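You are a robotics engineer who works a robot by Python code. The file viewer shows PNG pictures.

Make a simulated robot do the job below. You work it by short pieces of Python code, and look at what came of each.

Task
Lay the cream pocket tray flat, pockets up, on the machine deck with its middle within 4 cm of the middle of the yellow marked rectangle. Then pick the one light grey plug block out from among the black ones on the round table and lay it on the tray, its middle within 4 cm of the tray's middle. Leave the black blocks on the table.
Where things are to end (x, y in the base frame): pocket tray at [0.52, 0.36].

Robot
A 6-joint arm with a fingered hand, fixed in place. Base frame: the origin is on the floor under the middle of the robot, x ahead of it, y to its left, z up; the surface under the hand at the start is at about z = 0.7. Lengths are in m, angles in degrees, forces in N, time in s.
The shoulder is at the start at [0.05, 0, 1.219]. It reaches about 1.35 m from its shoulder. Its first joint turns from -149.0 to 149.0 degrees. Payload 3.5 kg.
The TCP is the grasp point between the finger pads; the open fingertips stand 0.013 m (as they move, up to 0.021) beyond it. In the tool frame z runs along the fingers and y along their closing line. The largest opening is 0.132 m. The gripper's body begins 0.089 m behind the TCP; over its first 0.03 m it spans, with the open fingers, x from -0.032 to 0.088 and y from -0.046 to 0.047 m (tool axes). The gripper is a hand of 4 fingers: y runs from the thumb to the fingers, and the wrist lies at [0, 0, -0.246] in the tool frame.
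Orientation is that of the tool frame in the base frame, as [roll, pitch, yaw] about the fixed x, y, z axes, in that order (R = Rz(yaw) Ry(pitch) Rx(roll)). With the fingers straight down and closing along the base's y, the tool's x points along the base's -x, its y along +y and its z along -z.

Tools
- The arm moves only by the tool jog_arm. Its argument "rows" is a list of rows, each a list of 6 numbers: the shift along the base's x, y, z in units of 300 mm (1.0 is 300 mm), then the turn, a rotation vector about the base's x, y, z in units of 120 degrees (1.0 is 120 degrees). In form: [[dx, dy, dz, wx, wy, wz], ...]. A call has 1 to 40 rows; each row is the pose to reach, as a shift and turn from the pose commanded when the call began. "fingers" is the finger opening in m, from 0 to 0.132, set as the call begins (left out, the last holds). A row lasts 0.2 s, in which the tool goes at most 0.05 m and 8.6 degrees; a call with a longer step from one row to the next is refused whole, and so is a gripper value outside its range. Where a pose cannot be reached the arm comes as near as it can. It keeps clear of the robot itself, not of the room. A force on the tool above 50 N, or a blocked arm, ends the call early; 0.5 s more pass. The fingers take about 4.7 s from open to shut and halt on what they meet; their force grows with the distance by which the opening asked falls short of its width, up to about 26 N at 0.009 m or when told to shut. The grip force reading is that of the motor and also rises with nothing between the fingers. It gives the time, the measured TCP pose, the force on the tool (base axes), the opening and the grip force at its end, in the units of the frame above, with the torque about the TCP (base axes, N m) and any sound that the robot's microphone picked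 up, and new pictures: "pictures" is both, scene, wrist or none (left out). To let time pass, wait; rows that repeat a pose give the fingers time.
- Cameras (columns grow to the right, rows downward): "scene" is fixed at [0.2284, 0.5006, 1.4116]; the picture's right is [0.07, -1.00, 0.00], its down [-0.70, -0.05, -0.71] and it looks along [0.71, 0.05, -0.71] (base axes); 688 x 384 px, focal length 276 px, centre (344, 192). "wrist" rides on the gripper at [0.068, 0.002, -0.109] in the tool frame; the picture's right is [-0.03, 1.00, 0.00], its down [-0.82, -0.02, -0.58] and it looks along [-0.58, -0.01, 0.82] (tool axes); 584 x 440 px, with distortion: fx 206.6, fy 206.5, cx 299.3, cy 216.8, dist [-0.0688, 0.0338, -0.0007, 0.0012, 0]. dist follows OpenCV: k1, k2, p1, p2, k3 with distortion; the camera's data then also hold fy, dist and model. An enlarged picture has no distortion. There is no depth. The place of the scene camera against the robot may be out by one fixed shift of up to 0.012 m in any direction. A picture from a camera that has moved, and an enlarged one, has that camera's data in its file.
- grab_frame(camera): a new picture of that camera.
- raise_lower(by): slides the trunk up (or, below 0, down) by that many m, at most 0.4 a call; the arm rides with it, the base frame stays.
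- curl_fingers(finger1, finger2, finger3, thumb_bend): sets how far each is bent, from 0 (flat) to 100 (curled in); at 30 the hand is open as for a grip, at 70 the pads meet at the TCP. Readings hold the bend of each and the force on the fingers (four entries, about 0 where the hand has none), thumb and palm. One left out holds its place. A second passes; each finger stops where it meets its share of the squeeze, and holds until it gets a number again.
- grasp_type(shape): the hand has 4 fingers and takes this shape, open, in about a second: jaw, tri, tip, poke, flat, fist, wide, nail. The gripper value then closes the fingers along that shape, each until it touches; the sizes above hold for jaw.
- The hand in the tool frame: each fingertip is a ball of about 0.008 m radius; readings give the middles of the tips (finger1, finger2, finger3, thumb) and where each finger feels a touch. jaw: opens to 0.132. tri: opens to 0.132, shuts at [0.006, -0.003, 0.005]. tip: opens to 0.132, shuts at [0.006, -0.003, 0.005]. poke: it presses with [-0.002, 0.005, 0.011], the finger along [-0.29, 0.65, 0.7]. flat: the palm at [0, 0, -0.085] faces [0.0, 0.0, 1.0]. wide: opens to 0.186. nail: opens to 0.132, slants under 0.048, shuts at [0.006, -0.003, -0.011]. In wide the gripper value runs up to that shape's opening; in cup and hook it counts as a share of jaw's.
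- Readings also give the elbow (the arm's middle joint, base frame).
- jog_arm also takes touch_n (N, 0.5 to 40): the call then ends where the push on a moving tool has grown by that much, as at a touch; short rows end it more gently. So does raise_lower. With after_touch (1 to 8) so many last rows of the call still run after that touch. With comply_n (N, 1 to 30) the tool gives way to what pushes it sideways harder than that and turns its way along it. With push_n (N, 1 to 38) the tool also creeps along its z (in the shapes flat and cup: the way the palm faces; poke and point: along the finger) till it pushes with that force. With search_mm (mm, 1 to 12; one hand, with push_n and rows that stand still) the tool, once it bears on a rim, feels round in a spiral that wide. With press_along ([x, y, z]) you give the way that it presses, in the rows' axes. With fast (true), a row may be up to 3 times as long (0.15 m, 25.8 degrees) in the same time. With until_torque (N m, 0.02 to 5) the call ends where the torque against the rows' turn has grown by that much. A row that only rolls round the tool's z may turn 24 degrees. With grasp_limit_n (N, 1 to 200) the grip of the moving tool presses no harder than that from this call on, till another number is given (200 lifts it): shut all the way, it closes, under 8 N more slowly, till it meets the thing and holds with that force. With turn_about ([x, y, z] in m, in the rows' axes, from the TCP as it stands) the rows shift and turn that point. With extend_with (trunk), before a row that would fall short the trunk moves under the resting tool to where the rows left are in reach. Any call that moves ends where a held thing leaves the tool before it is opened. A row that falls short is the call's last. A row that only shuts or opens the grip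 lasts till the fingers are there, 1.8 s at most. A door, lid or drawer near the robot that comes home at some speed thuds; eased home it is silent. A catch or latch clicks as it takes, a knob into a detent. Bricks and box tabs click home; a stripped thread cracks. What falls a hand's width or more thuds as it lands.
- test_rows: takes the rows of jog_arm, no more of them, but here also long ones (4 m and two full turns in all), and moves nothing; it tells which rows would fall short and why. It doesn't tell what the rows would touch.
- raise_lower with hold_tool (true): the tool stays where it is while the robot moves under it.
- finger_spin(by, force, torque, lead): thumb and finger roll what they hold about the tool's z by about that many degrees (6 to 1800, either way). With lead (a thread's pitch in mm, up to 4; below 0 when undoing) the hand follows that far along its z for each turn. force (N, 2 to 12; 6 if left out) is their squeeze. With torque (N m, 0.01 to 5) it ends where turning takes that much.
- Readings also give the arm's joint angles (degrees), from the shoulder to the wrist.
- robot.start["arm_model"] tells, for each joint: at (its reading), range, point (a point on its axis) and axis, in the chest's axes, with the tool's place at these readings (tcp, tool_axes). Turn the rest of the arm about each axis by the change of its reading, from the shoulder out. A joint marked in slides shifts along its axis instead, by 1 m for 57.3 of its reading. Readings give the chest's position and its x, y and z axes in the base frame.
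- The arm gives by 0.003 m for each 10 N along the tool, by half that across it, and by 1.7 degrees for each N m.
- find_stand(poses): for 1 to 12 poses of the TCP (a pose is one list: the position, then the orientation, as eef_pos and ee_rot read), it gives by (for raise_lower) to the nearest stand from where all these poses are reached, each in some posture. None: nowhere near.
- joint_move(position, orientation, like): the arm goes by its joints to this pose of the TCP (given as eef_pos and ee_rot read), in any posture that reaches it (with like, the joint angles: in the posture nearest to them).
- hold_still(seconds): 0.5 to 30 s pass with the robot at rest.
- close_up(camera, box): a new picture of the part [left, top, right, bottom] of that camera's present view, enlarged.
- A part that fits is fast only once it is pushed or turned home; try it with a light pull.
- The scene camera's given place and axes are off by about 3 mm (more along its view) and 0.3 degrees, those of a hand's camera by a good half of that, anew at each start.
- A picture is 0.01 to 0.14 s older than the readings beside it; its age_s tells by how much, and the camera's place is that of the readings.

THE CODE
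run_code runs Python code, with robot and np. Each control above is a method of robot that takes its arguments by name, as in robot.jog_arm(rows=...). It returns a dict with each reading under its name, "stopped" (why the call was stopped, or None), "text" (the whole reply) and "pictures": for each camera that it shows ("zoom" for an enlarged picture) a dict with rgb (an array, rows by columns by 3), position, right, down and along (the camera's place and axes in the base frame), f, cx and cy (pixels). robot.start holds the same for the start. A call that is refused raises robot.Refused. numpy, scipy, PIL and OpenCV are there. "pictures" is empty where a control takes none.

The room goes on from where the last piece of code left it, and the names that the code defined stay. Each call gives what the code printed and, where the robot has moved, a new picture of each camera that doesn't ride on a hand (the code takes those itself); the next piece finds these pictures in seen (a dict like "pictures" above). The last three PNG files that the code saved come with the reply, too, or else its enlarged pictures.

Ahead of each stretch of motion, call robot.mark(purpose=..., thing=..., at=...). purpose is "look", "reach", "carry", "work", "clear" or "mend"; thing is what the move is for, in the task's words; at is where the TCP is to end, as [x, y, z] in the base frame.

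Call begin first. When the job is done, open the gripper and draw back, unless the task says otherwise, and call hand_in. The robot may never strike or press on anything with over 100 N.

Request:
begin()

```text
The code runs in /workdir/runs/start0.
clock: 0.0
eef_pos: [0.9653, 0.0131, 0.9719]
ee_rot: [180.0, 0.0, -179.9]
contact_force: [-0.4, -0.1, -0.3]
moment: [-0.01, 0.04, 0.01]
finger_gap: 0.132
grip_force: 0.0
shape: jaw
bend: [30.0, 30.0, 30.0, 30.0]
finger forces: [0.0, 0.0, 0.0, 0.0, 0.1, 0.0]
fingertips: [[0.0176, 0.074, 0.0049], [-0.0181, 0.0743, 0.0054], [-0.0174, -0.0739, 0.0047], [0.0175, -0.0738, 0.0053]]
joint angles: [-0.9, 0.0, 11.7, 13.3, 0.0, -90.0, -89.1]
elbow: [0.8664, 0.0144, 1.2201]
trunk travel left (down, up): [-0.884, 0.086]
chest position: [0.0005, -0.0009, 1.2195]
chest axes: [[1.0, 0.0, 0.0], [0.0, 1.0, 0.0], [0.0, 0.0, 1.0]]
at 0 s; pictures: scene
```

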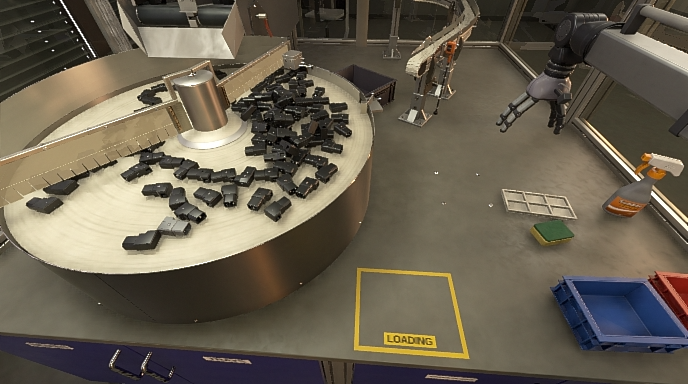

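```python
import numpy as np, cv2
from PIL import Image
print(robot.start.keys())
print(robot.start['arm_model'])
s=robot.grab_frame(camera='scene')
P=s['pictures']['scene']
print({k:v for k,v in P.items() if k!='rgb'})
w=robot.grab_frame(camera='wrist')['pictures']['wrist']
print({k:v for k,v in w.items() if k!='rgb'})
Image.fromarray(w['rgb']).save('w.png')
z=robot.close_up(camera='scene',box=[485,175,600,255])['pictures']['zoom']
print({k:v for k,v in z.items() if k!='rgb'}, z['rgb'].shape)
Image.fromarray(z['rgb']).save('z1.png')
z2=robot.close_up(camera='scene',box=[115,190,225,265])['pictures']['zoom']
Image.fromarray(z2['rgb']).save('z2.png')
```

```text
dict_keys(['stopped', 'text', 'clock', 'eef_pos', 'ee_rot', 'contact_force', 'moment', 'finger_gap', 'grip_force', 'shape', 'bend', 'finger forces', 'fingertips', 'joint angles', 'elbow', 'trunk travel left (down, up)', 'chest position', 'chest axes', 'pictures', 'arm_model'])
{'at': [-0.89, 0.0, 11.67, 13.27, 0.0, -90.0, -89.11], 'range': [[-147.0, 147.0], [0.0, 0.0], [0.0, 18.0], [0.0, 18.0], [-164.0, 164.0], [-115.0, 115.0], [-172.0, 172.0]], 'point': [[0.05, 0.0, -0.11], [0.05, 0.0, 0.0], [0.6136, 0.0088, 0.0], [0.8652, 0.0127, 0.0], [0.8652, 0.0127, 0.0], [0.9652, 0.0143, 0.0], [0.9652, 0.0143, -0.065]], 'axis': [[0.0, 0.0, -1.0], [0.0, 0.0, 0.0], [0.9999, 0.0156, 0.0], [0.9999, 0.0156, 0.0], [0.9999, 0.0156, 0.0], [0.0156, -0.9999, 0.0], [0.0, 0.0, -1.0]], 'slides': [False, False, True, True, False, False, False], 'tcp': [0.9652, 0.0143, -0.2463], 'tool_axes': [[-1.0, 0.0, 0.0], [0.0, 1.0, 0.0], [0.0, 0.0, -1.0]]}
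{'position': array([0.2284, 0.5006, 1.4116]), 'right': array([ 0.0728, -0.9973,  0.    ]), 'down': array([-0.704 , -0.0514, -0.7083]), 'along': array([ 0.7064,  0.0515, -0.7059]), 'f': 276.3, 'cx': 344.0, 'cy': 192.0, 'age_s': 0.02}
{'position': array([0.8948, 0.016 , 1.0844]), 'right': array([2.520e-02, 9.997e-01, 8.000e-04]), 'down': array([ 0.8165, -0.021 ,  0.5771]), 'along': array([ 0.5769, -0.0138, -0.8167]), 'f': 206.6, 'cx': 299.3, 'cy': 216.8, 'fy': 206.5, 'dist': array([-0.0688,  0.0338, -0.0007,  0.0012,  0.    ]), 'model': 'radial', 'age_s': 0.018}
{'position': array([0.2284, 0.5006, 1.4116]), 'right': array([ 0.0728, -0.9973,  0.    ]), 'down': array([-0.704 , -0.0514, -0.7083]), 'along': array([ 0.7064,  0.0515, -0.7059]), 'f': 1326.3, 'cx': -608.8, 'cy': 81.6, 'age_s': 0.02} (384, 688, 3)
at 0 s; pictures: w.png, z1.png, z2.png
```

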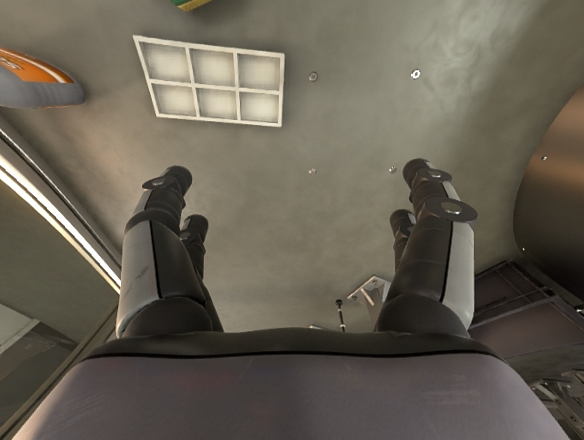

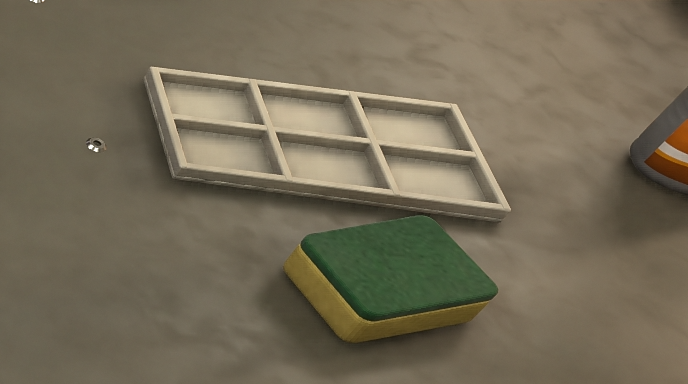

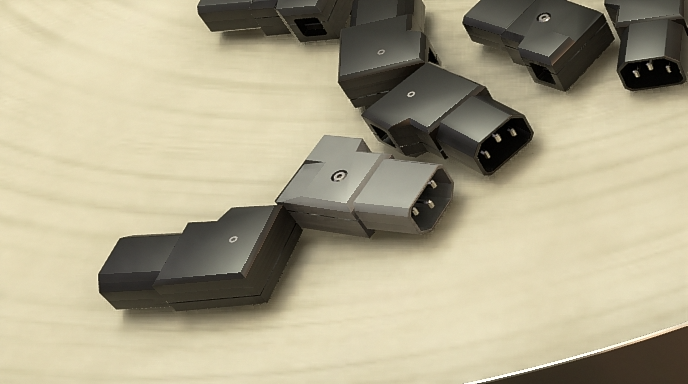

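```python
def ray(P,u,v):
    if 'dist' in P and P.get('dist') is not None:
        K=np.array([[P['f'],0,P['cx']],[0,P.get('fy',P['f']),P['cy']],[0,0,1]])
        x,y=cv2.undistortPoints(np.array([[[u,v]]],float),K,np.array(P['dist'],float))[0,0]
    else:
        x=(u-P['cx'])/P['f']; y=(v-P['cy'])/P['f']
    d=np.array(P['along'])+x*np.array(P['right'])+y*np.array(P['down'])
    return np.array(P['position']),d/np.linalg.norm(d)
def onz(P,u,v,z):
    o,d=ray(P,u,v); return o+d*(z-o[2])/d[2]
def tri(*obs):
    A=np.zeros((3,3));b=np.zeros(3);rs=[]
    for P,u,v in obs:
        o,d=ray(P,u,v);M=np.eye(3)-np.outer(d,d);A+=M;b+=M@o;rs.append((o,M))
    p=np.linalg.solve(A,b)
    return p,[float(np.linalg.norm(M@(p-o))) for o,M in rs]
def proj(P,p):
    q=np.array(p)-np.array(P['position'])
    x=q@P['right']/(q@P['along']);y=q@P['down']/(q@P['along'])
    if 'dist' in P and P.get('dist') is not None:
        k1,k2,p1,p2,k3=P['dist'];r2=x*x+y*y;k=1+k1*r2+k2*r2*r2
        x,y=x*k+2*p1*x*y+p2*(r2+2*x*x),y*k+p1*(r2+2*y*y)+2*p2*x*y
    return np.array([P['cx']+P['f']*x,P['cy']+P.get('fy',P['f'])*y])
def save(P,name,k=2):
    im=Image.fromarray(P['rgb']); im.resize((im.width*k,im.height*k),Image.LANCZOS).save(name)
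np.set_printoptions(precision=4,suppress=True)
zw=robot.close_up(camera='wrist',box=[120,15,300,150])['pictures']['zoom']
print({k:v for k,v in zw.items() if k!='rgb'}, zw['rgb'].shape)
save(zw,'zw.png'); save(z,'z1.png')
zr=robot.close_up(camera='scene',box=[330,255,500,370])['pictures']['zoom']
save(zr,'zr.png')
```

```text
{'position': array([0.8948, 0.016 , 1.0844]), 'right': array([0.0252, 0.9997, 0.0008]), 'down': array([ 0.8165, -0.021 ,  0.5771]), 'along': array([ 0.5769, -0.0138, -0.8167]), 'f': 645.0, 'cx': 581.8, 'cy': 652.4, 'age_s': 0.018} (443, 584, 3)
at 0 s; pictures: zw.png, z1.png, zr.png
```

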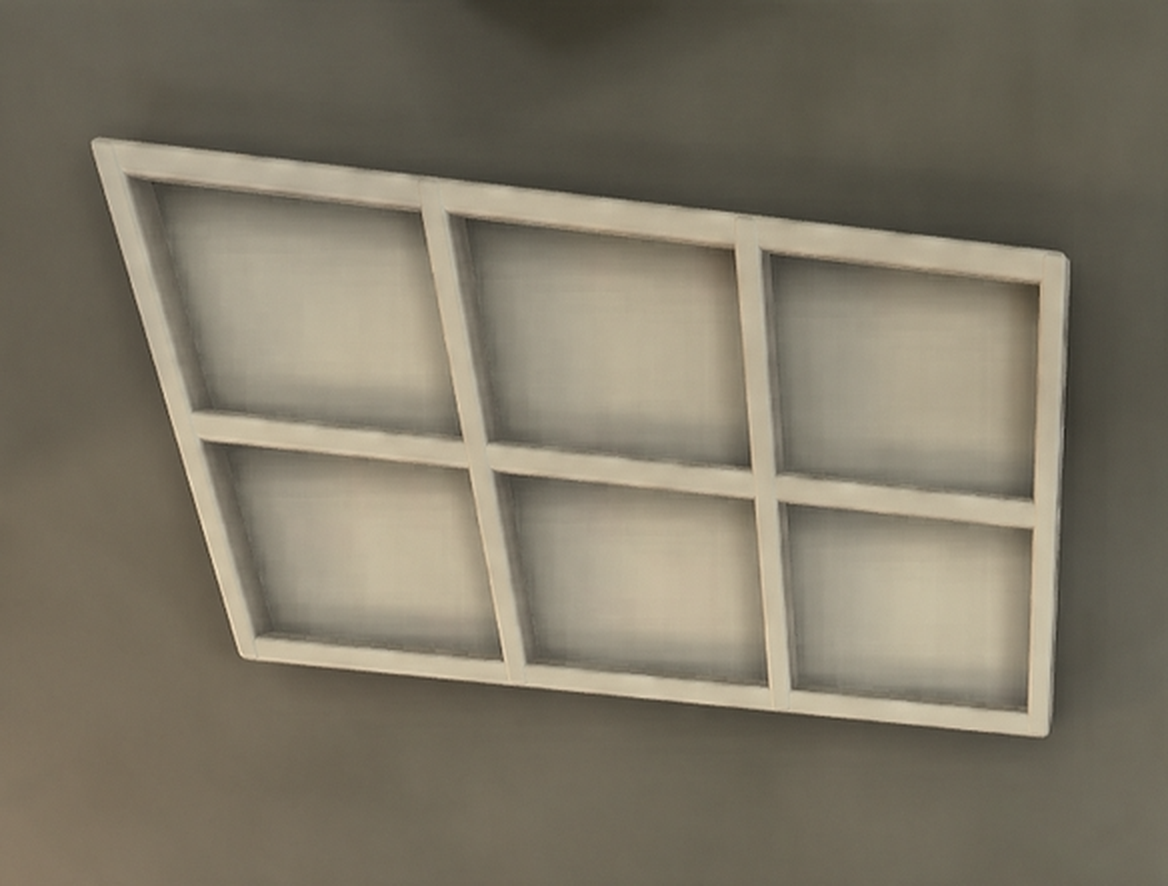

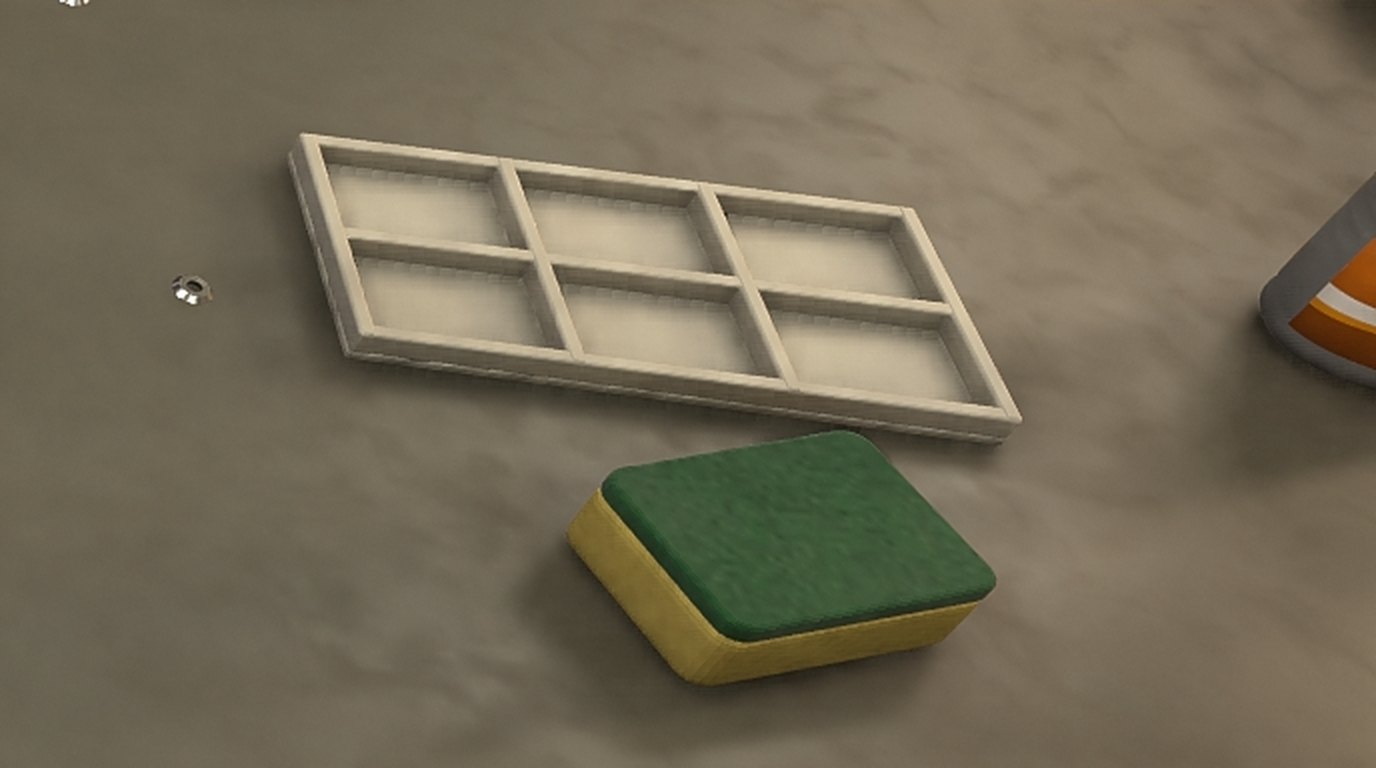

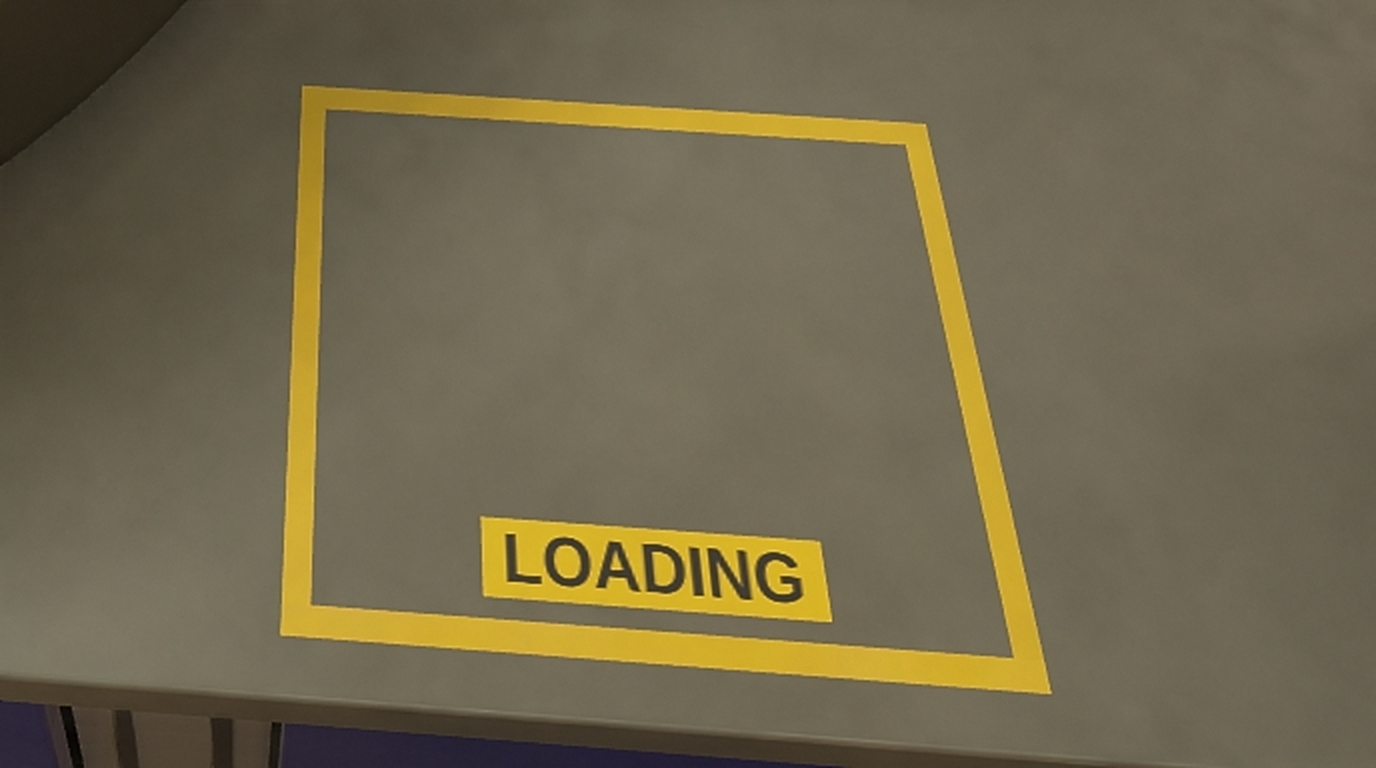

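```python
pairs=[((93,138),(1022,420)),((1068,253),(361,337)),((1048,737),(301,133)),((242,658),(914,209))]
C=[]
for a,b in pairs:
    p,e=tri((zw,a[0]/2,a[1]/2),(z,b[0]/2,b[1]/2));print(p,e);C.append(p)
C=np.array(C);print(C.mean(0),[np.linalg.norm(C[i]-C[(i+1)%4]) for i in range(4)])
for zz in (0.705,0.71,0.715,0.72):
    D=np.array([onz(zw,a[0]/2,a[1]/2,zz) for a,b in pairs]);E=np.array([onz(z,b[0]/2,b[1]/2,zz) for a,b in pairs])
    print(zz,D.mean(0),[round(np.linalg.norm(D[i]-D[(i+1)%4]),4) for i in range(4)],E.mean(0),[round(np.linalg.norm(E[i]-E[(i+1)%4]),4) for i in range(4)])
    print(np.degrees(np.arctan2(*(D[1]-D[0]+D[2]-D[3])[[1,0]])),np.degrees(np.arctan2(*(E[1]-E[0]+E[2]-E[3])[[1,0]])))
R=np.array([onz(zr,u/2,v/2,0.7) for u,v in [(302,85),(926,124),(1052,694),(280,635)]]);print(R,R.mean(0))
# height of tray
top=onz(z,361/2,337/2,0.712)
for h in (0.008,0.01,0.012,0.014,0.016): print(h,proj(z,top-[0,0,h])*2)
print('screw',tri((w,313.5,76.5),(z,191/2,288/2)))
print('sponge',[onz(z,u/2,v/2,0.73) for u,v in [(603,478),(850,430),(996,580),(740,635)]])
print('bottle',onz(z,1260/2,300/2,0.7))
```

```text
[ 0.8464 -0.2028  0.7276] [0.0006891867266575636, 0.0006891867266577244]
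[ 0.871  -0.0013  0.7229] [0.0030376482213120073, 0.003037648221312246]
[ 0.9693 -0.0125  0.7255] [0.0038498635945005298, 0.003849863594500457]
[ 0.9429 -0.2129  0.7301] [0.0007399198572309753, 0.0007399198572307908]
[ 0.9074 -0.1074  0.7265] [np.float64(0.20305487169474837), np.float64(0.09891411379535345), np.float64(0.20219527721996067), np.float64(0.0969902711362373)]
0.705 [ 0.9071 -0.1174  0.705 ] [np.float64(0.2142), np.float64(0.1038), np.float64(0.2141), np.float64(0.1037)] [ 0.9298 -0.1249  0.705 ] [np.float64(0.2147), np.float64(0.1056), np.float64(0.2148), np.float64(0.1031)]
83.29692114484527 83.66641673805805
0.71 [ 0.9069 -0.1157  0.71  ] [np.float64(0.2113), np.float64(0.1024), np.float64(0.2113), np.float64(0.1023)] [ 0.9248 -0.1205  0.71  ] [np.float64(0.2132), np.float64(0.1048), np.float64(0.2133), np.float64(0.1024)]
83.29692114484526 83.66641673805803
0.715 [ 0.9067 -0.1139  0.715 ] [np.float64(0.2085), np.float64(0.101), np.float64(0.2084), np.float64(0.101)] [ 0.9198 -0.1161  0.715 ] [np.float64(0.2117), np.float64(0.1041), np.float64(0.2118), np.float64(0.1016)]
83.29692114484527 83.66641673805802
0.72 [ 0.9066 -0.1122  0.72  ] [np.float64(0.2057), np.float64(0.0997), np.float64(0.2056), np.float64(0.0996)] [ 0.9149 -0.1117  0.72  ] [np.float64(0.2102), np.float64(0.1033), np.float64(0.2103), np.float64(0.1009)]
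83.29692114484527 83.66641673805806
[[0.6371 0.4925 0.7   ]
 [0.638  0.2295 0.7   ]
 [0.4256 0.2291 0.7   ]
 [0.4245 0.4918 0.7   ]] [0.5313 0.3607 0.7   ]
0.008 [351.5159 352.1207]
0.01 [349.1517 355.8464]
0.012 [346.7945 359.561 ]
0.014 [344.4445 363.2643]
0.016 [342.1015 366.9566]
screw (array([0.9007, 0.0414, 0.7105]), [0.004566139435209142, 0.0045661394352090575])
sponge [array([ 0.8089, -0.0508,  0.73  ]), array([ 0.8356, -0.1406,  0.73  ]), array([ 0.776 , -0.1573,  0.73  ]), array([ 0.7486, -0.0677,  0.73  ])]
bottle [ 0.9358 -0.3454  0.7   ]
at 0 s; pictures: none, as the robot has not moved
```

```python
from scipy.spatial.transform import Rotation as Rot
st=robot.start
Rt=Rot.from_euler('xyz',st['ee_rot'],degrees=True)
tips=np.array(st['eef_pos'])+Rt.apply(st['fingertips'])
zh=robot.close_up(camera='scene',box=[480,85,590,145])['pictures']['zoom']
im=cv2.resize(zh['rgb'],None,fx=2,fy=2,interpolation=cv2.INTER_CUBIC)
im=np.clip((im/255.)**0.6*255,0,255).astype(np.uint8)
for t in tips:
    q=proj(zh,t)*2; r=2*zh['f']*0.008/((t-zh['position'])@zh['along']); print(t,q,r)
    cv2.circle(im,tuple(int(round(a)) for a in q),int(r),(255,0,0),1)
Image.fromarray(im).save('zh.png')
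print(robot.test_rows(rows=[[-0.06/0.3,-0.127/0.3,-0.25/0.3,0,0,83.3/120]])['text'])
print(robot.test_rows(rows=[[-0.06/0.3,-0.127/0.3,-0.25/0.3,0,0,-96.7/120]])['text'])
print(robot.test_rows(rows=[[0,0,-0.02*i/0.3,0,0,0] for i in range(1,10)])['text'])
print(robot.find_stand(poses=[[0.907,-0.114,0.715,180,0,-96.7],[0.52,0.36,0.715,180,0,-90]])['text'])
save(P,'scene.png')
```

```text
[0.9476 0.0871 0.967 ] [305.4123 612.6727] 34.53945080173031
[0.9833 0.0874 0.9665] [252.6203 531.6815] 33.46961524256544
[ 0.9828 -0.0608  0.9672] [897.3821 554.6819] 33.814996046580106
[ 0.9479 -0.0607  0.9666] [965.4882 639.3501] 34.84747771223303
would fall short: row 1 (row 1: the arm can't take that pose from this posture; short by 0.286 m and 83.0 degrees; no clear posture reaches the last pose from here; with extend_with the robot looks for a place from which the rows are in reach)
fingertips at the last pose, as now bent (base frame): [[0.83, -0.122, 0.718], [0.834, -0.086, 0.718], [0.981, -0.103, 0.718], [0.977, -0.139, 0.718]]
would fall short: row 1 (row 1: the arm can't take that pose from this posture; short by 0.286 m and 97.0 degrees; the last pose is in reach with the trunk moved by -0.25 m; with extend_with the robot looks for a place from which the rows are in reach)
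fingertips at the last pose, as now bent (base frame): [[0.981, -0.103, 0.718], [0.977, -0.139, 0.718], [0.83, -0.122, 0.718], [0.834, -0.086, 0.718]]
would fall short: row 1, 2, 3, 4, 5, 6, 7, 8, 9 (row 1: the arm can't take that pose from this posture; short by 0.02 m and 0.0 degrees; no clear posture reaches the last pose from here; with extend_with the robot looks for a place from which the rows are in reach)
fingertips at the last pose, as now bent (base frame): [[0.947, 0.088, 0.788], [0.983, 0.088, 0.788], [0.983, -0.06, 0.788], [0.947, -0.06, 0.788]]
by: None
at 0 s; pictures: scene, zh.png, scene.png
```

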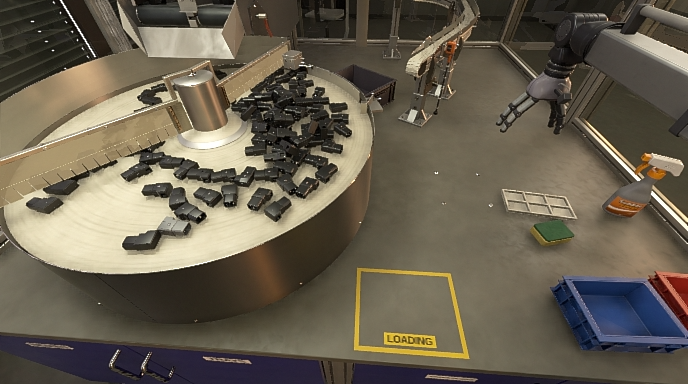

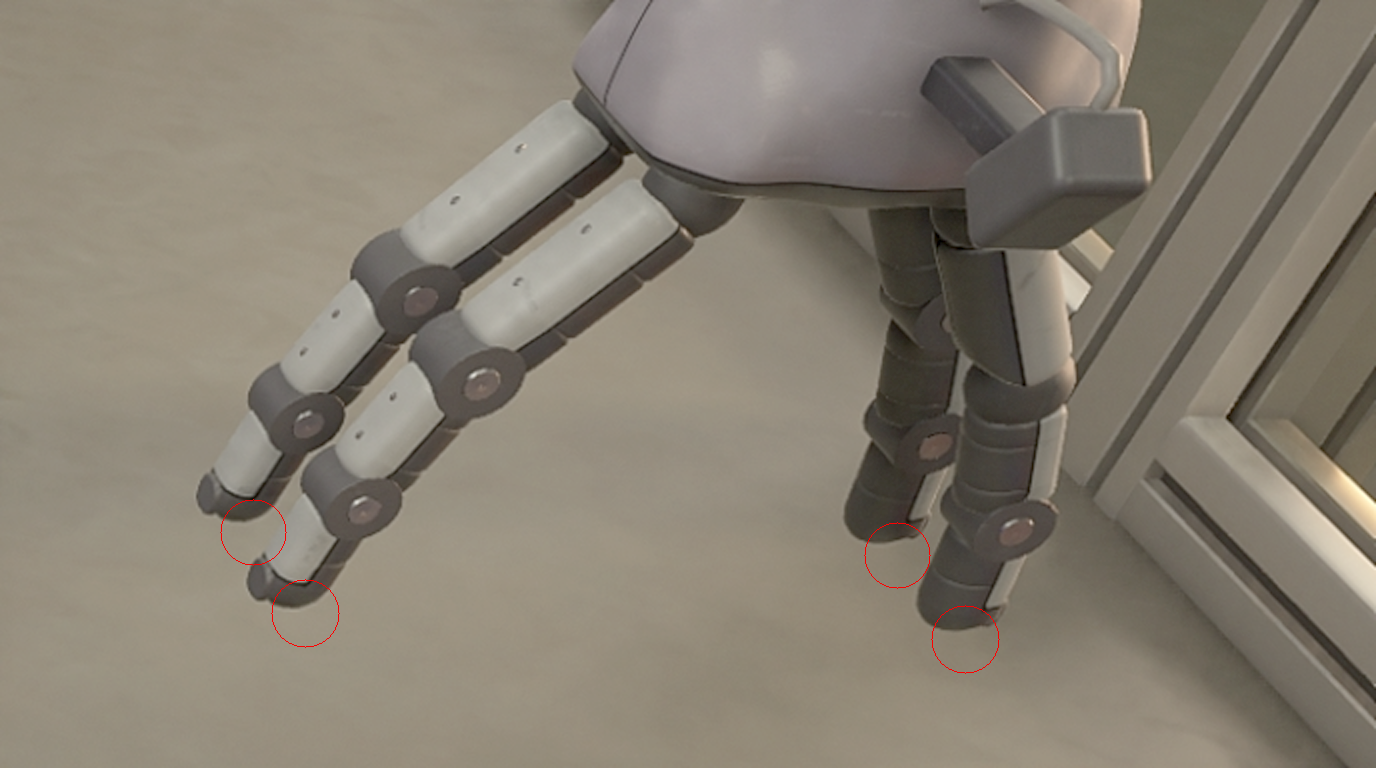

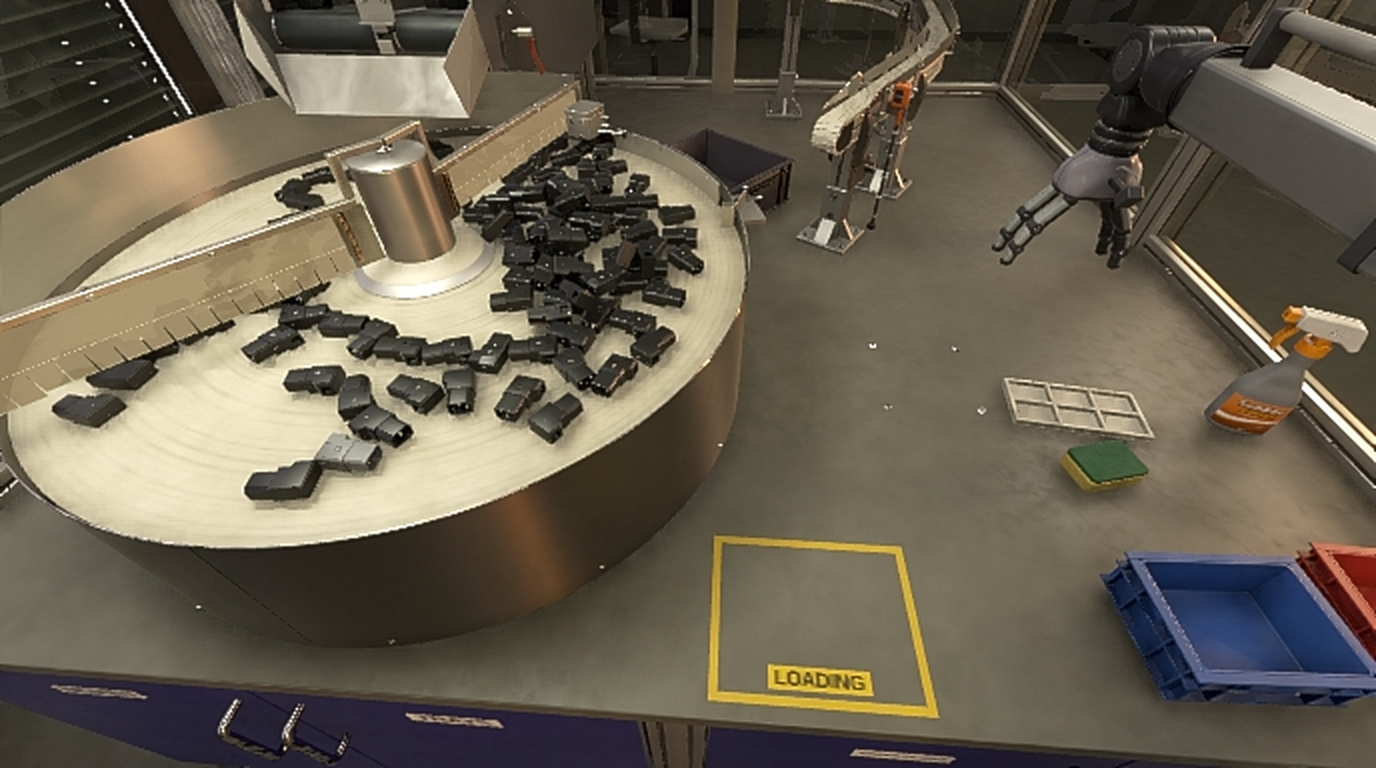

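```python
from scipy.optimize import least_squares
def sh(P,d=None):
    Q=dict(P);Q['position']=np.array(P['position'])+(SH if d is None else d);return Q
obs=[(297,575),(241,487),(878,508),(951,594)]
def res(d):
    r=[]
    for t,o in zip(tips,obs): r+=list((proj(sh(zh,d),t)*2-o)/4300/0.002)
    for a,b in pairs: r+=[tri((zw,a[0]/2,a[1]/2),(sh(z,d),b[0]/2,b[1]/2))[1][0]/0.002]
    m=np.mean([onz(sh(zr,d),u/2,v/2,0.7) for u,v in [(302,85),(926,124),(1052,694),(280,635)]],0)
    r+=list((m[:2]-[0.52,0.36])/0.004); r+=list(d/0.008)
    return r
SH=least_squares(res,np.zeros(3)).x;print(SH)
for a,b in pairs: print(tri((zw,a[0]/2,a[1]/2),(sh(z),b[0]/2,b[1]/2)))
print('screw',tri((w,313.5,76.5),(sh(z),191/2,288/2)))
def onx(P,u,v,x):
    o,d=ray(P,u,v); return o+d*(x-o[0])/d[0]
for n,u,v,x in [('base',690,190,0.9476),('pip',481,382,0.9476-0.011),('dip',362,510,0.9476-0.010),('tip',297,575,0.9476),('pip2',419,300,0.9833-0.011),('dip2',307,423,0.9833-0.010),('tip2',241,487,0.9833),('dipT',1017,531,0.9479-0.01),('tipT',951,594,0.9479),('dip3',935,445,0.9828-0.01),('tip3',878,508,0.9828)]:
    print(n,Rt.inv().apply(onx(sh(zh),u/2,v/2,x)-st['eef_pos']))
# round table
base=[(110,575),(200,622),(310,643),(390,646),(520,612),(620,560),(700,490)]
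rim=[(20,470),(80,520),(190,546),(330,536),(450,510),(570,466),(660,410),(720,345),(747,280),(740,225)]
def circ(pts):
    A=np.c_[2*pts[:,:2],np.ones(len(pts))];c=np.linalg.lstsq(A,(pts[:,:2]**2).sum(1),rcond=None)[0];return c[:2],np.sqrt(c[2]+c[0]**2+c[1]**2)
print(circ(np.array([onz(sh(P),u/2,v/2,0.7) for u,v in base])))
for h in (0.85,0.87,0.89,0.91,0.93):print(h,circ(np.array([onz(sh(P),u/2,v/2,h) for u,v in rim])),onz(sh(P),174,226,h))
z3=robot.close_up(camera='scene',box=[497,183,560,220])['pictures']['zoom'];save(z3,'z3.png')
z4=robot.close_up(camera='scene',box=[0,170,390,340])['pictures']['zoom'];save(z4,'z4.png')
z5=robot.close_up(camera='scene',box=[280,50,400,190])['pictures']['zoom'];save(z5,'z5.png')
```

```text
[-0.0087 -0.0023 -0.006 ]
(array([ 0.8443, -0.2119,  0.7142]), [1.6648269526437516e-05, 1.6648269526573352e-05])
(array([ 0.8685, -0.0046,  0.7119]), [9.4676301134271e-05, 9.467630113433065e-05])
(array([ 0.9695, -0.0165,  0.7135]), [0.00015992907988771112, 0.00015992907988777858])
(array([ 0.9448, -0.2246,  0.7138]), [0.00031265100899335044, 0.0003126510089933274])
screw (array([0.8986, 0.039 , 0.7001]), [0.0008720680291007057, 0.0008720680291007372])
base [ 0.0176  0.0295 -0.0899]
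pip [ 0.0286  0.0593 -0.0498]
dip [ 0.0276  0.0707 -0.0169]
tip [0.0176 0.0724 0.0064]
pip2 [-0.0071  0.06   -0.0503]
dip2 [-0.0081  0.0715 -0.0182]
tip2 [-0.0181  0.0745  0.0047]
dipT [ 0.0275 -0.0714 -0.0177]
tipT [ 0.0175 -0.0736  0.0049]
dip3 [-0.0074 -0.0689 -0.0188]
tip3 [-0.0174 -0.0721  0.0037]
(array([1.0305, 1.006 ]), np.float64(0.5944183798489359))
0.85 (array([1.0918, 1.0556]), np.float64(0.6043238751356147)) [0.6225 0.9598 0.85  ]
0.87 (array([1.0604, 1.0355]), np.float64(0.5825702636019586)) [0.608  0.9432 0.87  ]
0.89 (array([1.029 , 1.0154]), np.float64(0.5608166520683042)) [0.5935 0.9266 0.89  ]
0.91 (array([0.9976, 0.9954]), np.float64(0.5390630405346486)) [0.579 0.91  0.91 ]
0.93 (array([0.9662, 0.9753]), np.float64(0.5173094290009902)) [0.5645 0.8933 0.93  ]
at 0 s; pictures: z3.png, z4.png, z5.png
```

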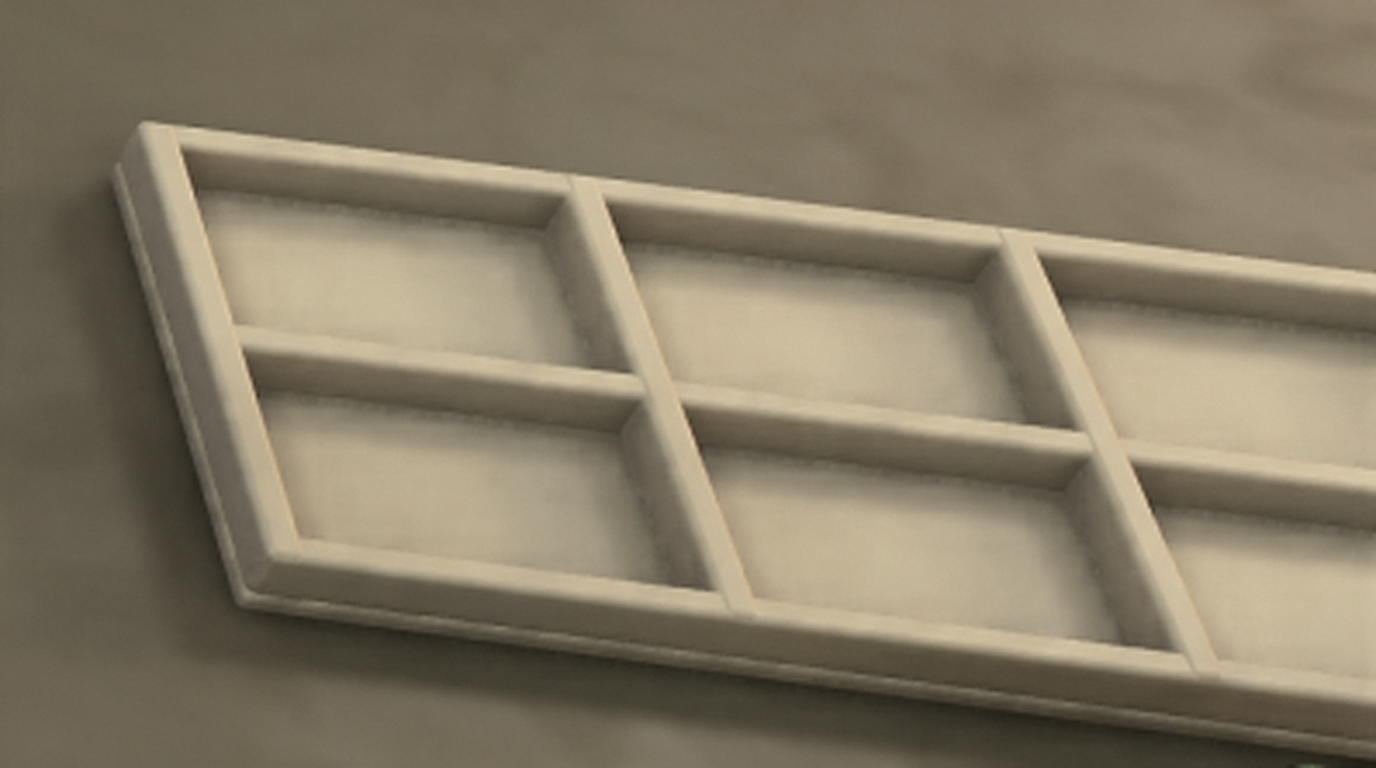

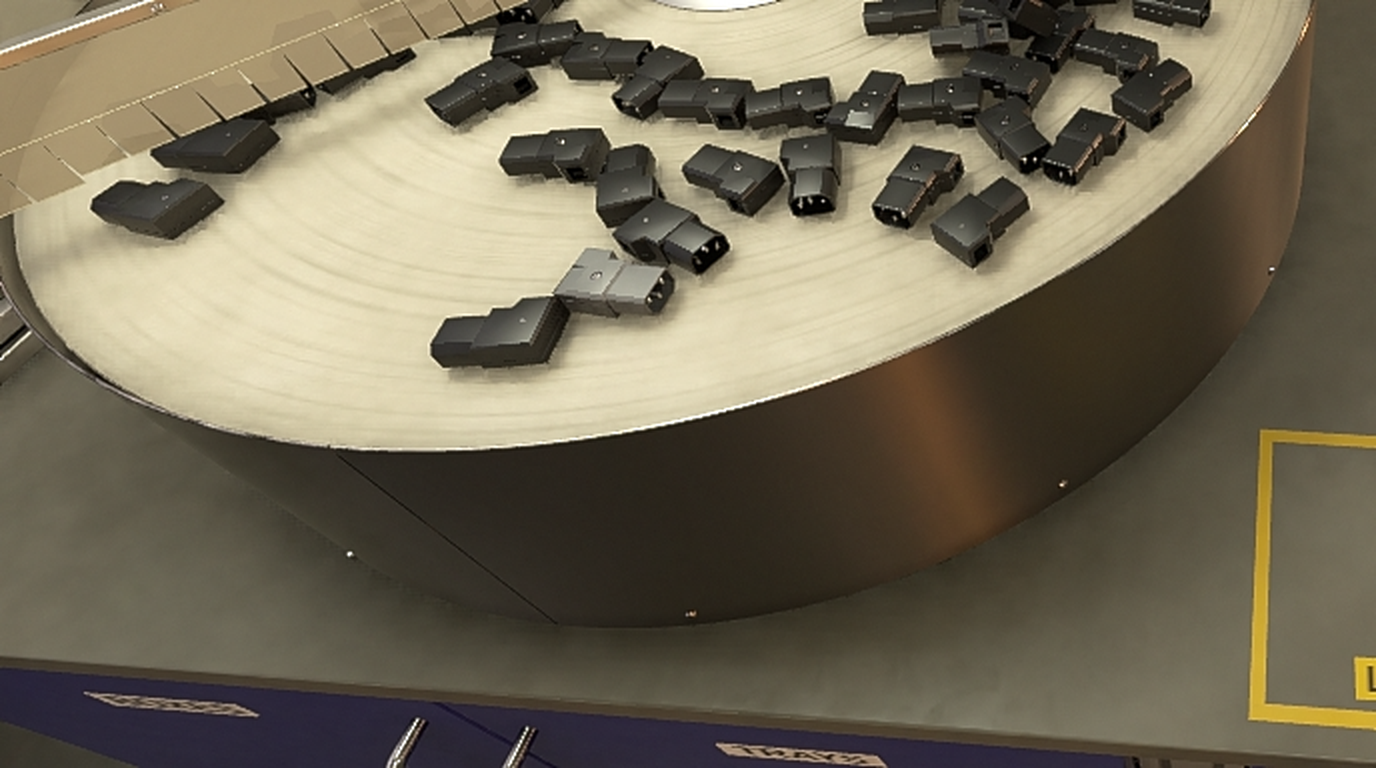

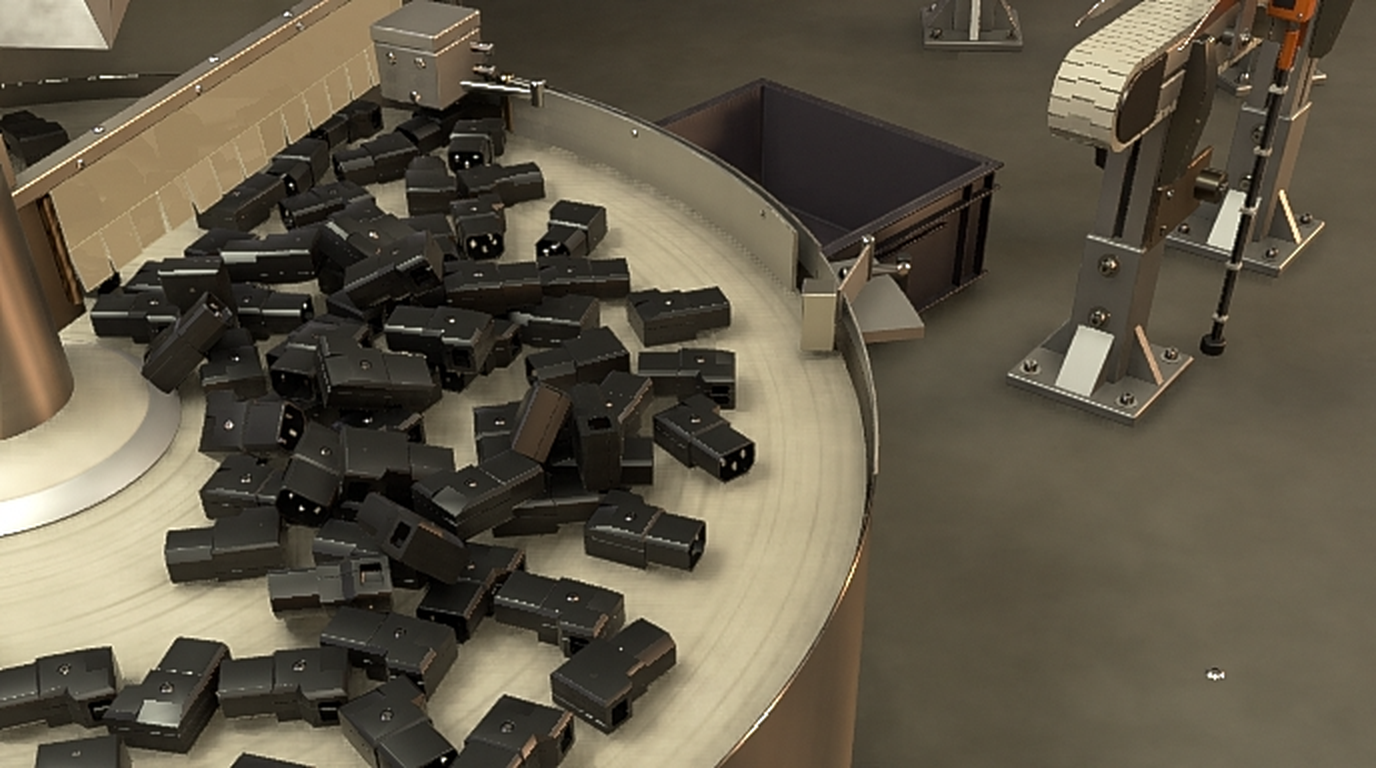

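```python
print([onz(w,186,10,h) for h in (0.7,0.72,0.73)])
print([onz(sh(z),u/2,v/2,0.73) for u,v in [(603,478),(850,430),(996,580),(740,635)]])
b=onz(sh(z),700/2,686/2,0.7);print(b,[proj(sh(z),b+[0,0,h])*2 for h in (0.02,0.03)])
b=onz(sh(z4),555/2,623/2,0.7);print(b,[(h,proj(sh(z4),b+[0,0,h])*2) for h in (0.17,0.18,0.19,0.2)])
def path(p0,p1,turn=(0,0,0),n=None,via=None,vmax=0.045,wmax=8.0):
    p0=np.array(p0,float);p1=np.array(p1,float);turn=np.array(turn,float)
    def prof(n):
        k=max(1,min(3,n//3))
        v=np.array([min(1,(i+0.7)/(k+0.5),(n-i-0.3)/(k+0.5)) for i in range(n)]);return np.cumsum(v)/v.sum()
    for m in range(n or 1,41):
        s=prof(m)[:,None]
        pts=(p1-p0)*s if via is None else (2*s*(1-s)*(np.array(via)-p0)+s*s*(p1-p0))
        rot=turn*s
        if np.linalg.norm(np.diff(np.r_[[[0,0,0]],pts],axis=0),axis=1).max()<=vmax and np.linalg.norm(np.diff(np.r_[[[0,0,0]],rot],axis=0),axis=1).max()<=wmax: break
    return np.c_[pts/0.3,rot/120].tolist()
p0=np.array(st['eef_pos'])
rows=path(p0,[0.9068,-0.1144,p0[2]],(0,0,-96.8));print(len(rows))
print(robot.test_rows(rows=rows)['text'])
for dz in (-0.003,-0.008,0.008,0.02): print(dz,robot.test_rows(rows=[[0,0,dz/0.3,0,0,0]])['text'])
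for pose in ([0.907,-0.114,0.72,180,0,83.3],[0.52,0.36,0.72,180,0,90],[0.61,0.945,0.87,180,0,90],[0.63,0.96,0.87,180,0,90]): print(robot.find_stand(poses=[pose])['text'])
```

```text
[array([ 0.8186, -0.1362,  0.7   ]), array([ 0.8226, -0.1283,  0.72  ]), array([ 0.8246, -0.1243,  0.73  ])]
[array([ 0.7951, -0.0483,  0.73  ]), array([ 0.8215, -0.1373,  0.73  ]), array([ 0.7624, -0.1539,  0.73  ]), array([ 0.7353, -0.0651,  0.73  ])]
[ 0.7373 -0.0689  0.7   ] [array([732.9935, 649.2831]), array([749.9221, 630.4023])]
[0.4393 0.9735 0.7   ] [(0.17, array([413.3501, 511.8328])), (0.18, array([403.0896, 503.7819])), (0.19, array([392.5627, 495.5218])), (0.2, array([381.7588, 487.0444]))]
16
every row is in reach
fingertips at the last pose, as now bent (base frame): [[0.982, -0.104, 0.968], [0.978, -0.14, 0.968], [0.831, -0.122, 0.968], [0.835, -0.087, 0.968]]
-0.003 every row is in reach
fingertips at the last pose, as now bent (base frame): [[0.947, 0.088, 0.965], [0.983, 0.088, 0.965], [0.983, -0.06, 0.965], [0.947, -0.06, 0.965]]
-0.008 would fall short: row 1 (row 1: the arm can't take that pose from this posture; short by 0.008 m and 0.0 degrees; no clear posture reaches the last pose from here; with extend_with the robot looks for a place from which the rows are in reach)
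fingertips at the last pose, as now bent (base frame): [[0.947, 0.088, 0.96], [0.983, 0.088, 0.96], [0.983, -0.06, 0.96], [0.947, -0.06, 0.96]]
0.008 would fall short: row 1 (row 1: the arm can't take that pose from this posture; short by 0.008 m and 0.0 degrees; no clear posture reaches the last pose from here; it does with the tool turned by [-15.0, 0.0, 0.0] degrees about the base axes; with extend_with the robot looks for a place from which the rows are in reach)
fingertips at the last pose, as now bent (base frame): [[0.947, 0.088, 0.976], [0.983, 0.088, 0.976], [0.983, -0.06, 0.976], [0.947, -0.06, 0.976]]
0.02 would fall short: row 1 (row 1: the arm can't take that pose from this posture; short by 0.02 m and 0.0 degrees; no clear posture reaches the last pose from here; with extend_with the robot looks for a place from which the rows are in reach)
fingertips at the last pose, as now bent (base frame): [[0.947, 0.088, 0.988], [0.983, 0.088, 0.988], [0.983, -0.06, 0.988], [0.947, -0.06, 0.988]]
by: None
by: None
by: None
by: None
at 0 s; pictures: scene
```

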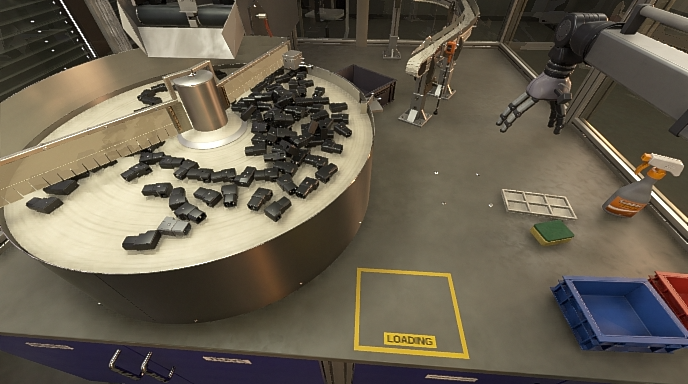

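```python
robot.mark(purpose='reach',thing='cream pocket tray',at=[0.908,-0.1145,0.72])
rows=path(p0,[0.908,-0.1145,p0[2]],(0,0,-96.8))
r=robot.jog_arm(rows=rows,fingers=0.117);print(r['text'])
if not r['stopped']:
    r=robot.raise_lower(by=0.765-r['eef_pos'][2]);print(r['text'])
w1=robot.grab_frame(camera='wrist')['pictures']['wrist'];save(w1,'w1.png')
z1=robot.close_up(camera='scene',box=[485,165,600,245])['pictures']['zoom'];save(z1,'z1.png')
```

```text
clock: 3.7
eef_pos: [0.9081, -0.1127, 0.9714]
ee_rot: [-179.7, -0.1, 83.1]
contact_force: [0.2, 0.0, -0.4]
moment: [0.02, -0.01, -0.01]
finger_gap: 0.1161
grip_force: 0.1
shape: jaw
bend: [35.0, 35.0, 35.0, 35.0]
finger forces: [0.0, 0.0, 0.0, 0.0, 0.0, 0.0]
fingertips: [[0.0186, 0.0659, 0.0064], [-0.0188, 0.0665, 0.0059], [-0.0179, -0.0662, 0.0063], [0.0186, -0.0677, 0.0052]]
joint angles: [7.6, 0.0, 10.3, 11.8, 0.2, -90.3, -0.7]
elbow: [0.8104, -0.1032, 1.2165]
joints allow a turn about the tool's z of: [170.0, -170.0]
trunk travel left (down, up): [-0.884, 0.086]
chest position: [0.0006, -0.0009, 1.2195]
chest axes: [[1.0, 0.0, 0.0], [0.0, 1.0, 0.0], [0.0, 0.0, 1.0]]
clock: 6.5
eef_pos: [0.9072, -0.1123, 0.7647]
ee_rot: [-179.6, -0.3, 83.3]
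contact_force: [-0.2, 0.0, 0.8]
moment: [0.02, -0.01, -0.01]
finger_gap: 0.1161
grip_force: 0.2
shape: jaw
bend: [35.0, 35.0, 35.0, 35.0]
finger forces: [0.1, 0.0, 0.0, 0.1, 0.0, 0.1]
fingertips: [[0.0186, 0.0659, 0.0064], [-0.0188, 0.0665, 0.0059], [-0.0179, -0.0662, 0.0063], [0.0186, -0.0677, 0.0052]]
joint angles: [7.6, 0.0, 10.3, 11.8, 0.1, -90.3, -0.7]
elbow: [0.8077, -0.1, 1.011]
trunk travel left (down, up): [-0.678, 0.292]
chest position: [-0.0008, -0.0004, 1.0126]
chest axes: [[1.0, 0.0, 0.0], [0.0, 1.0, 0.0], [0.0, 0.0, 1.0]]
at 7 s; pictures: scene, w1.png, z1.png
```

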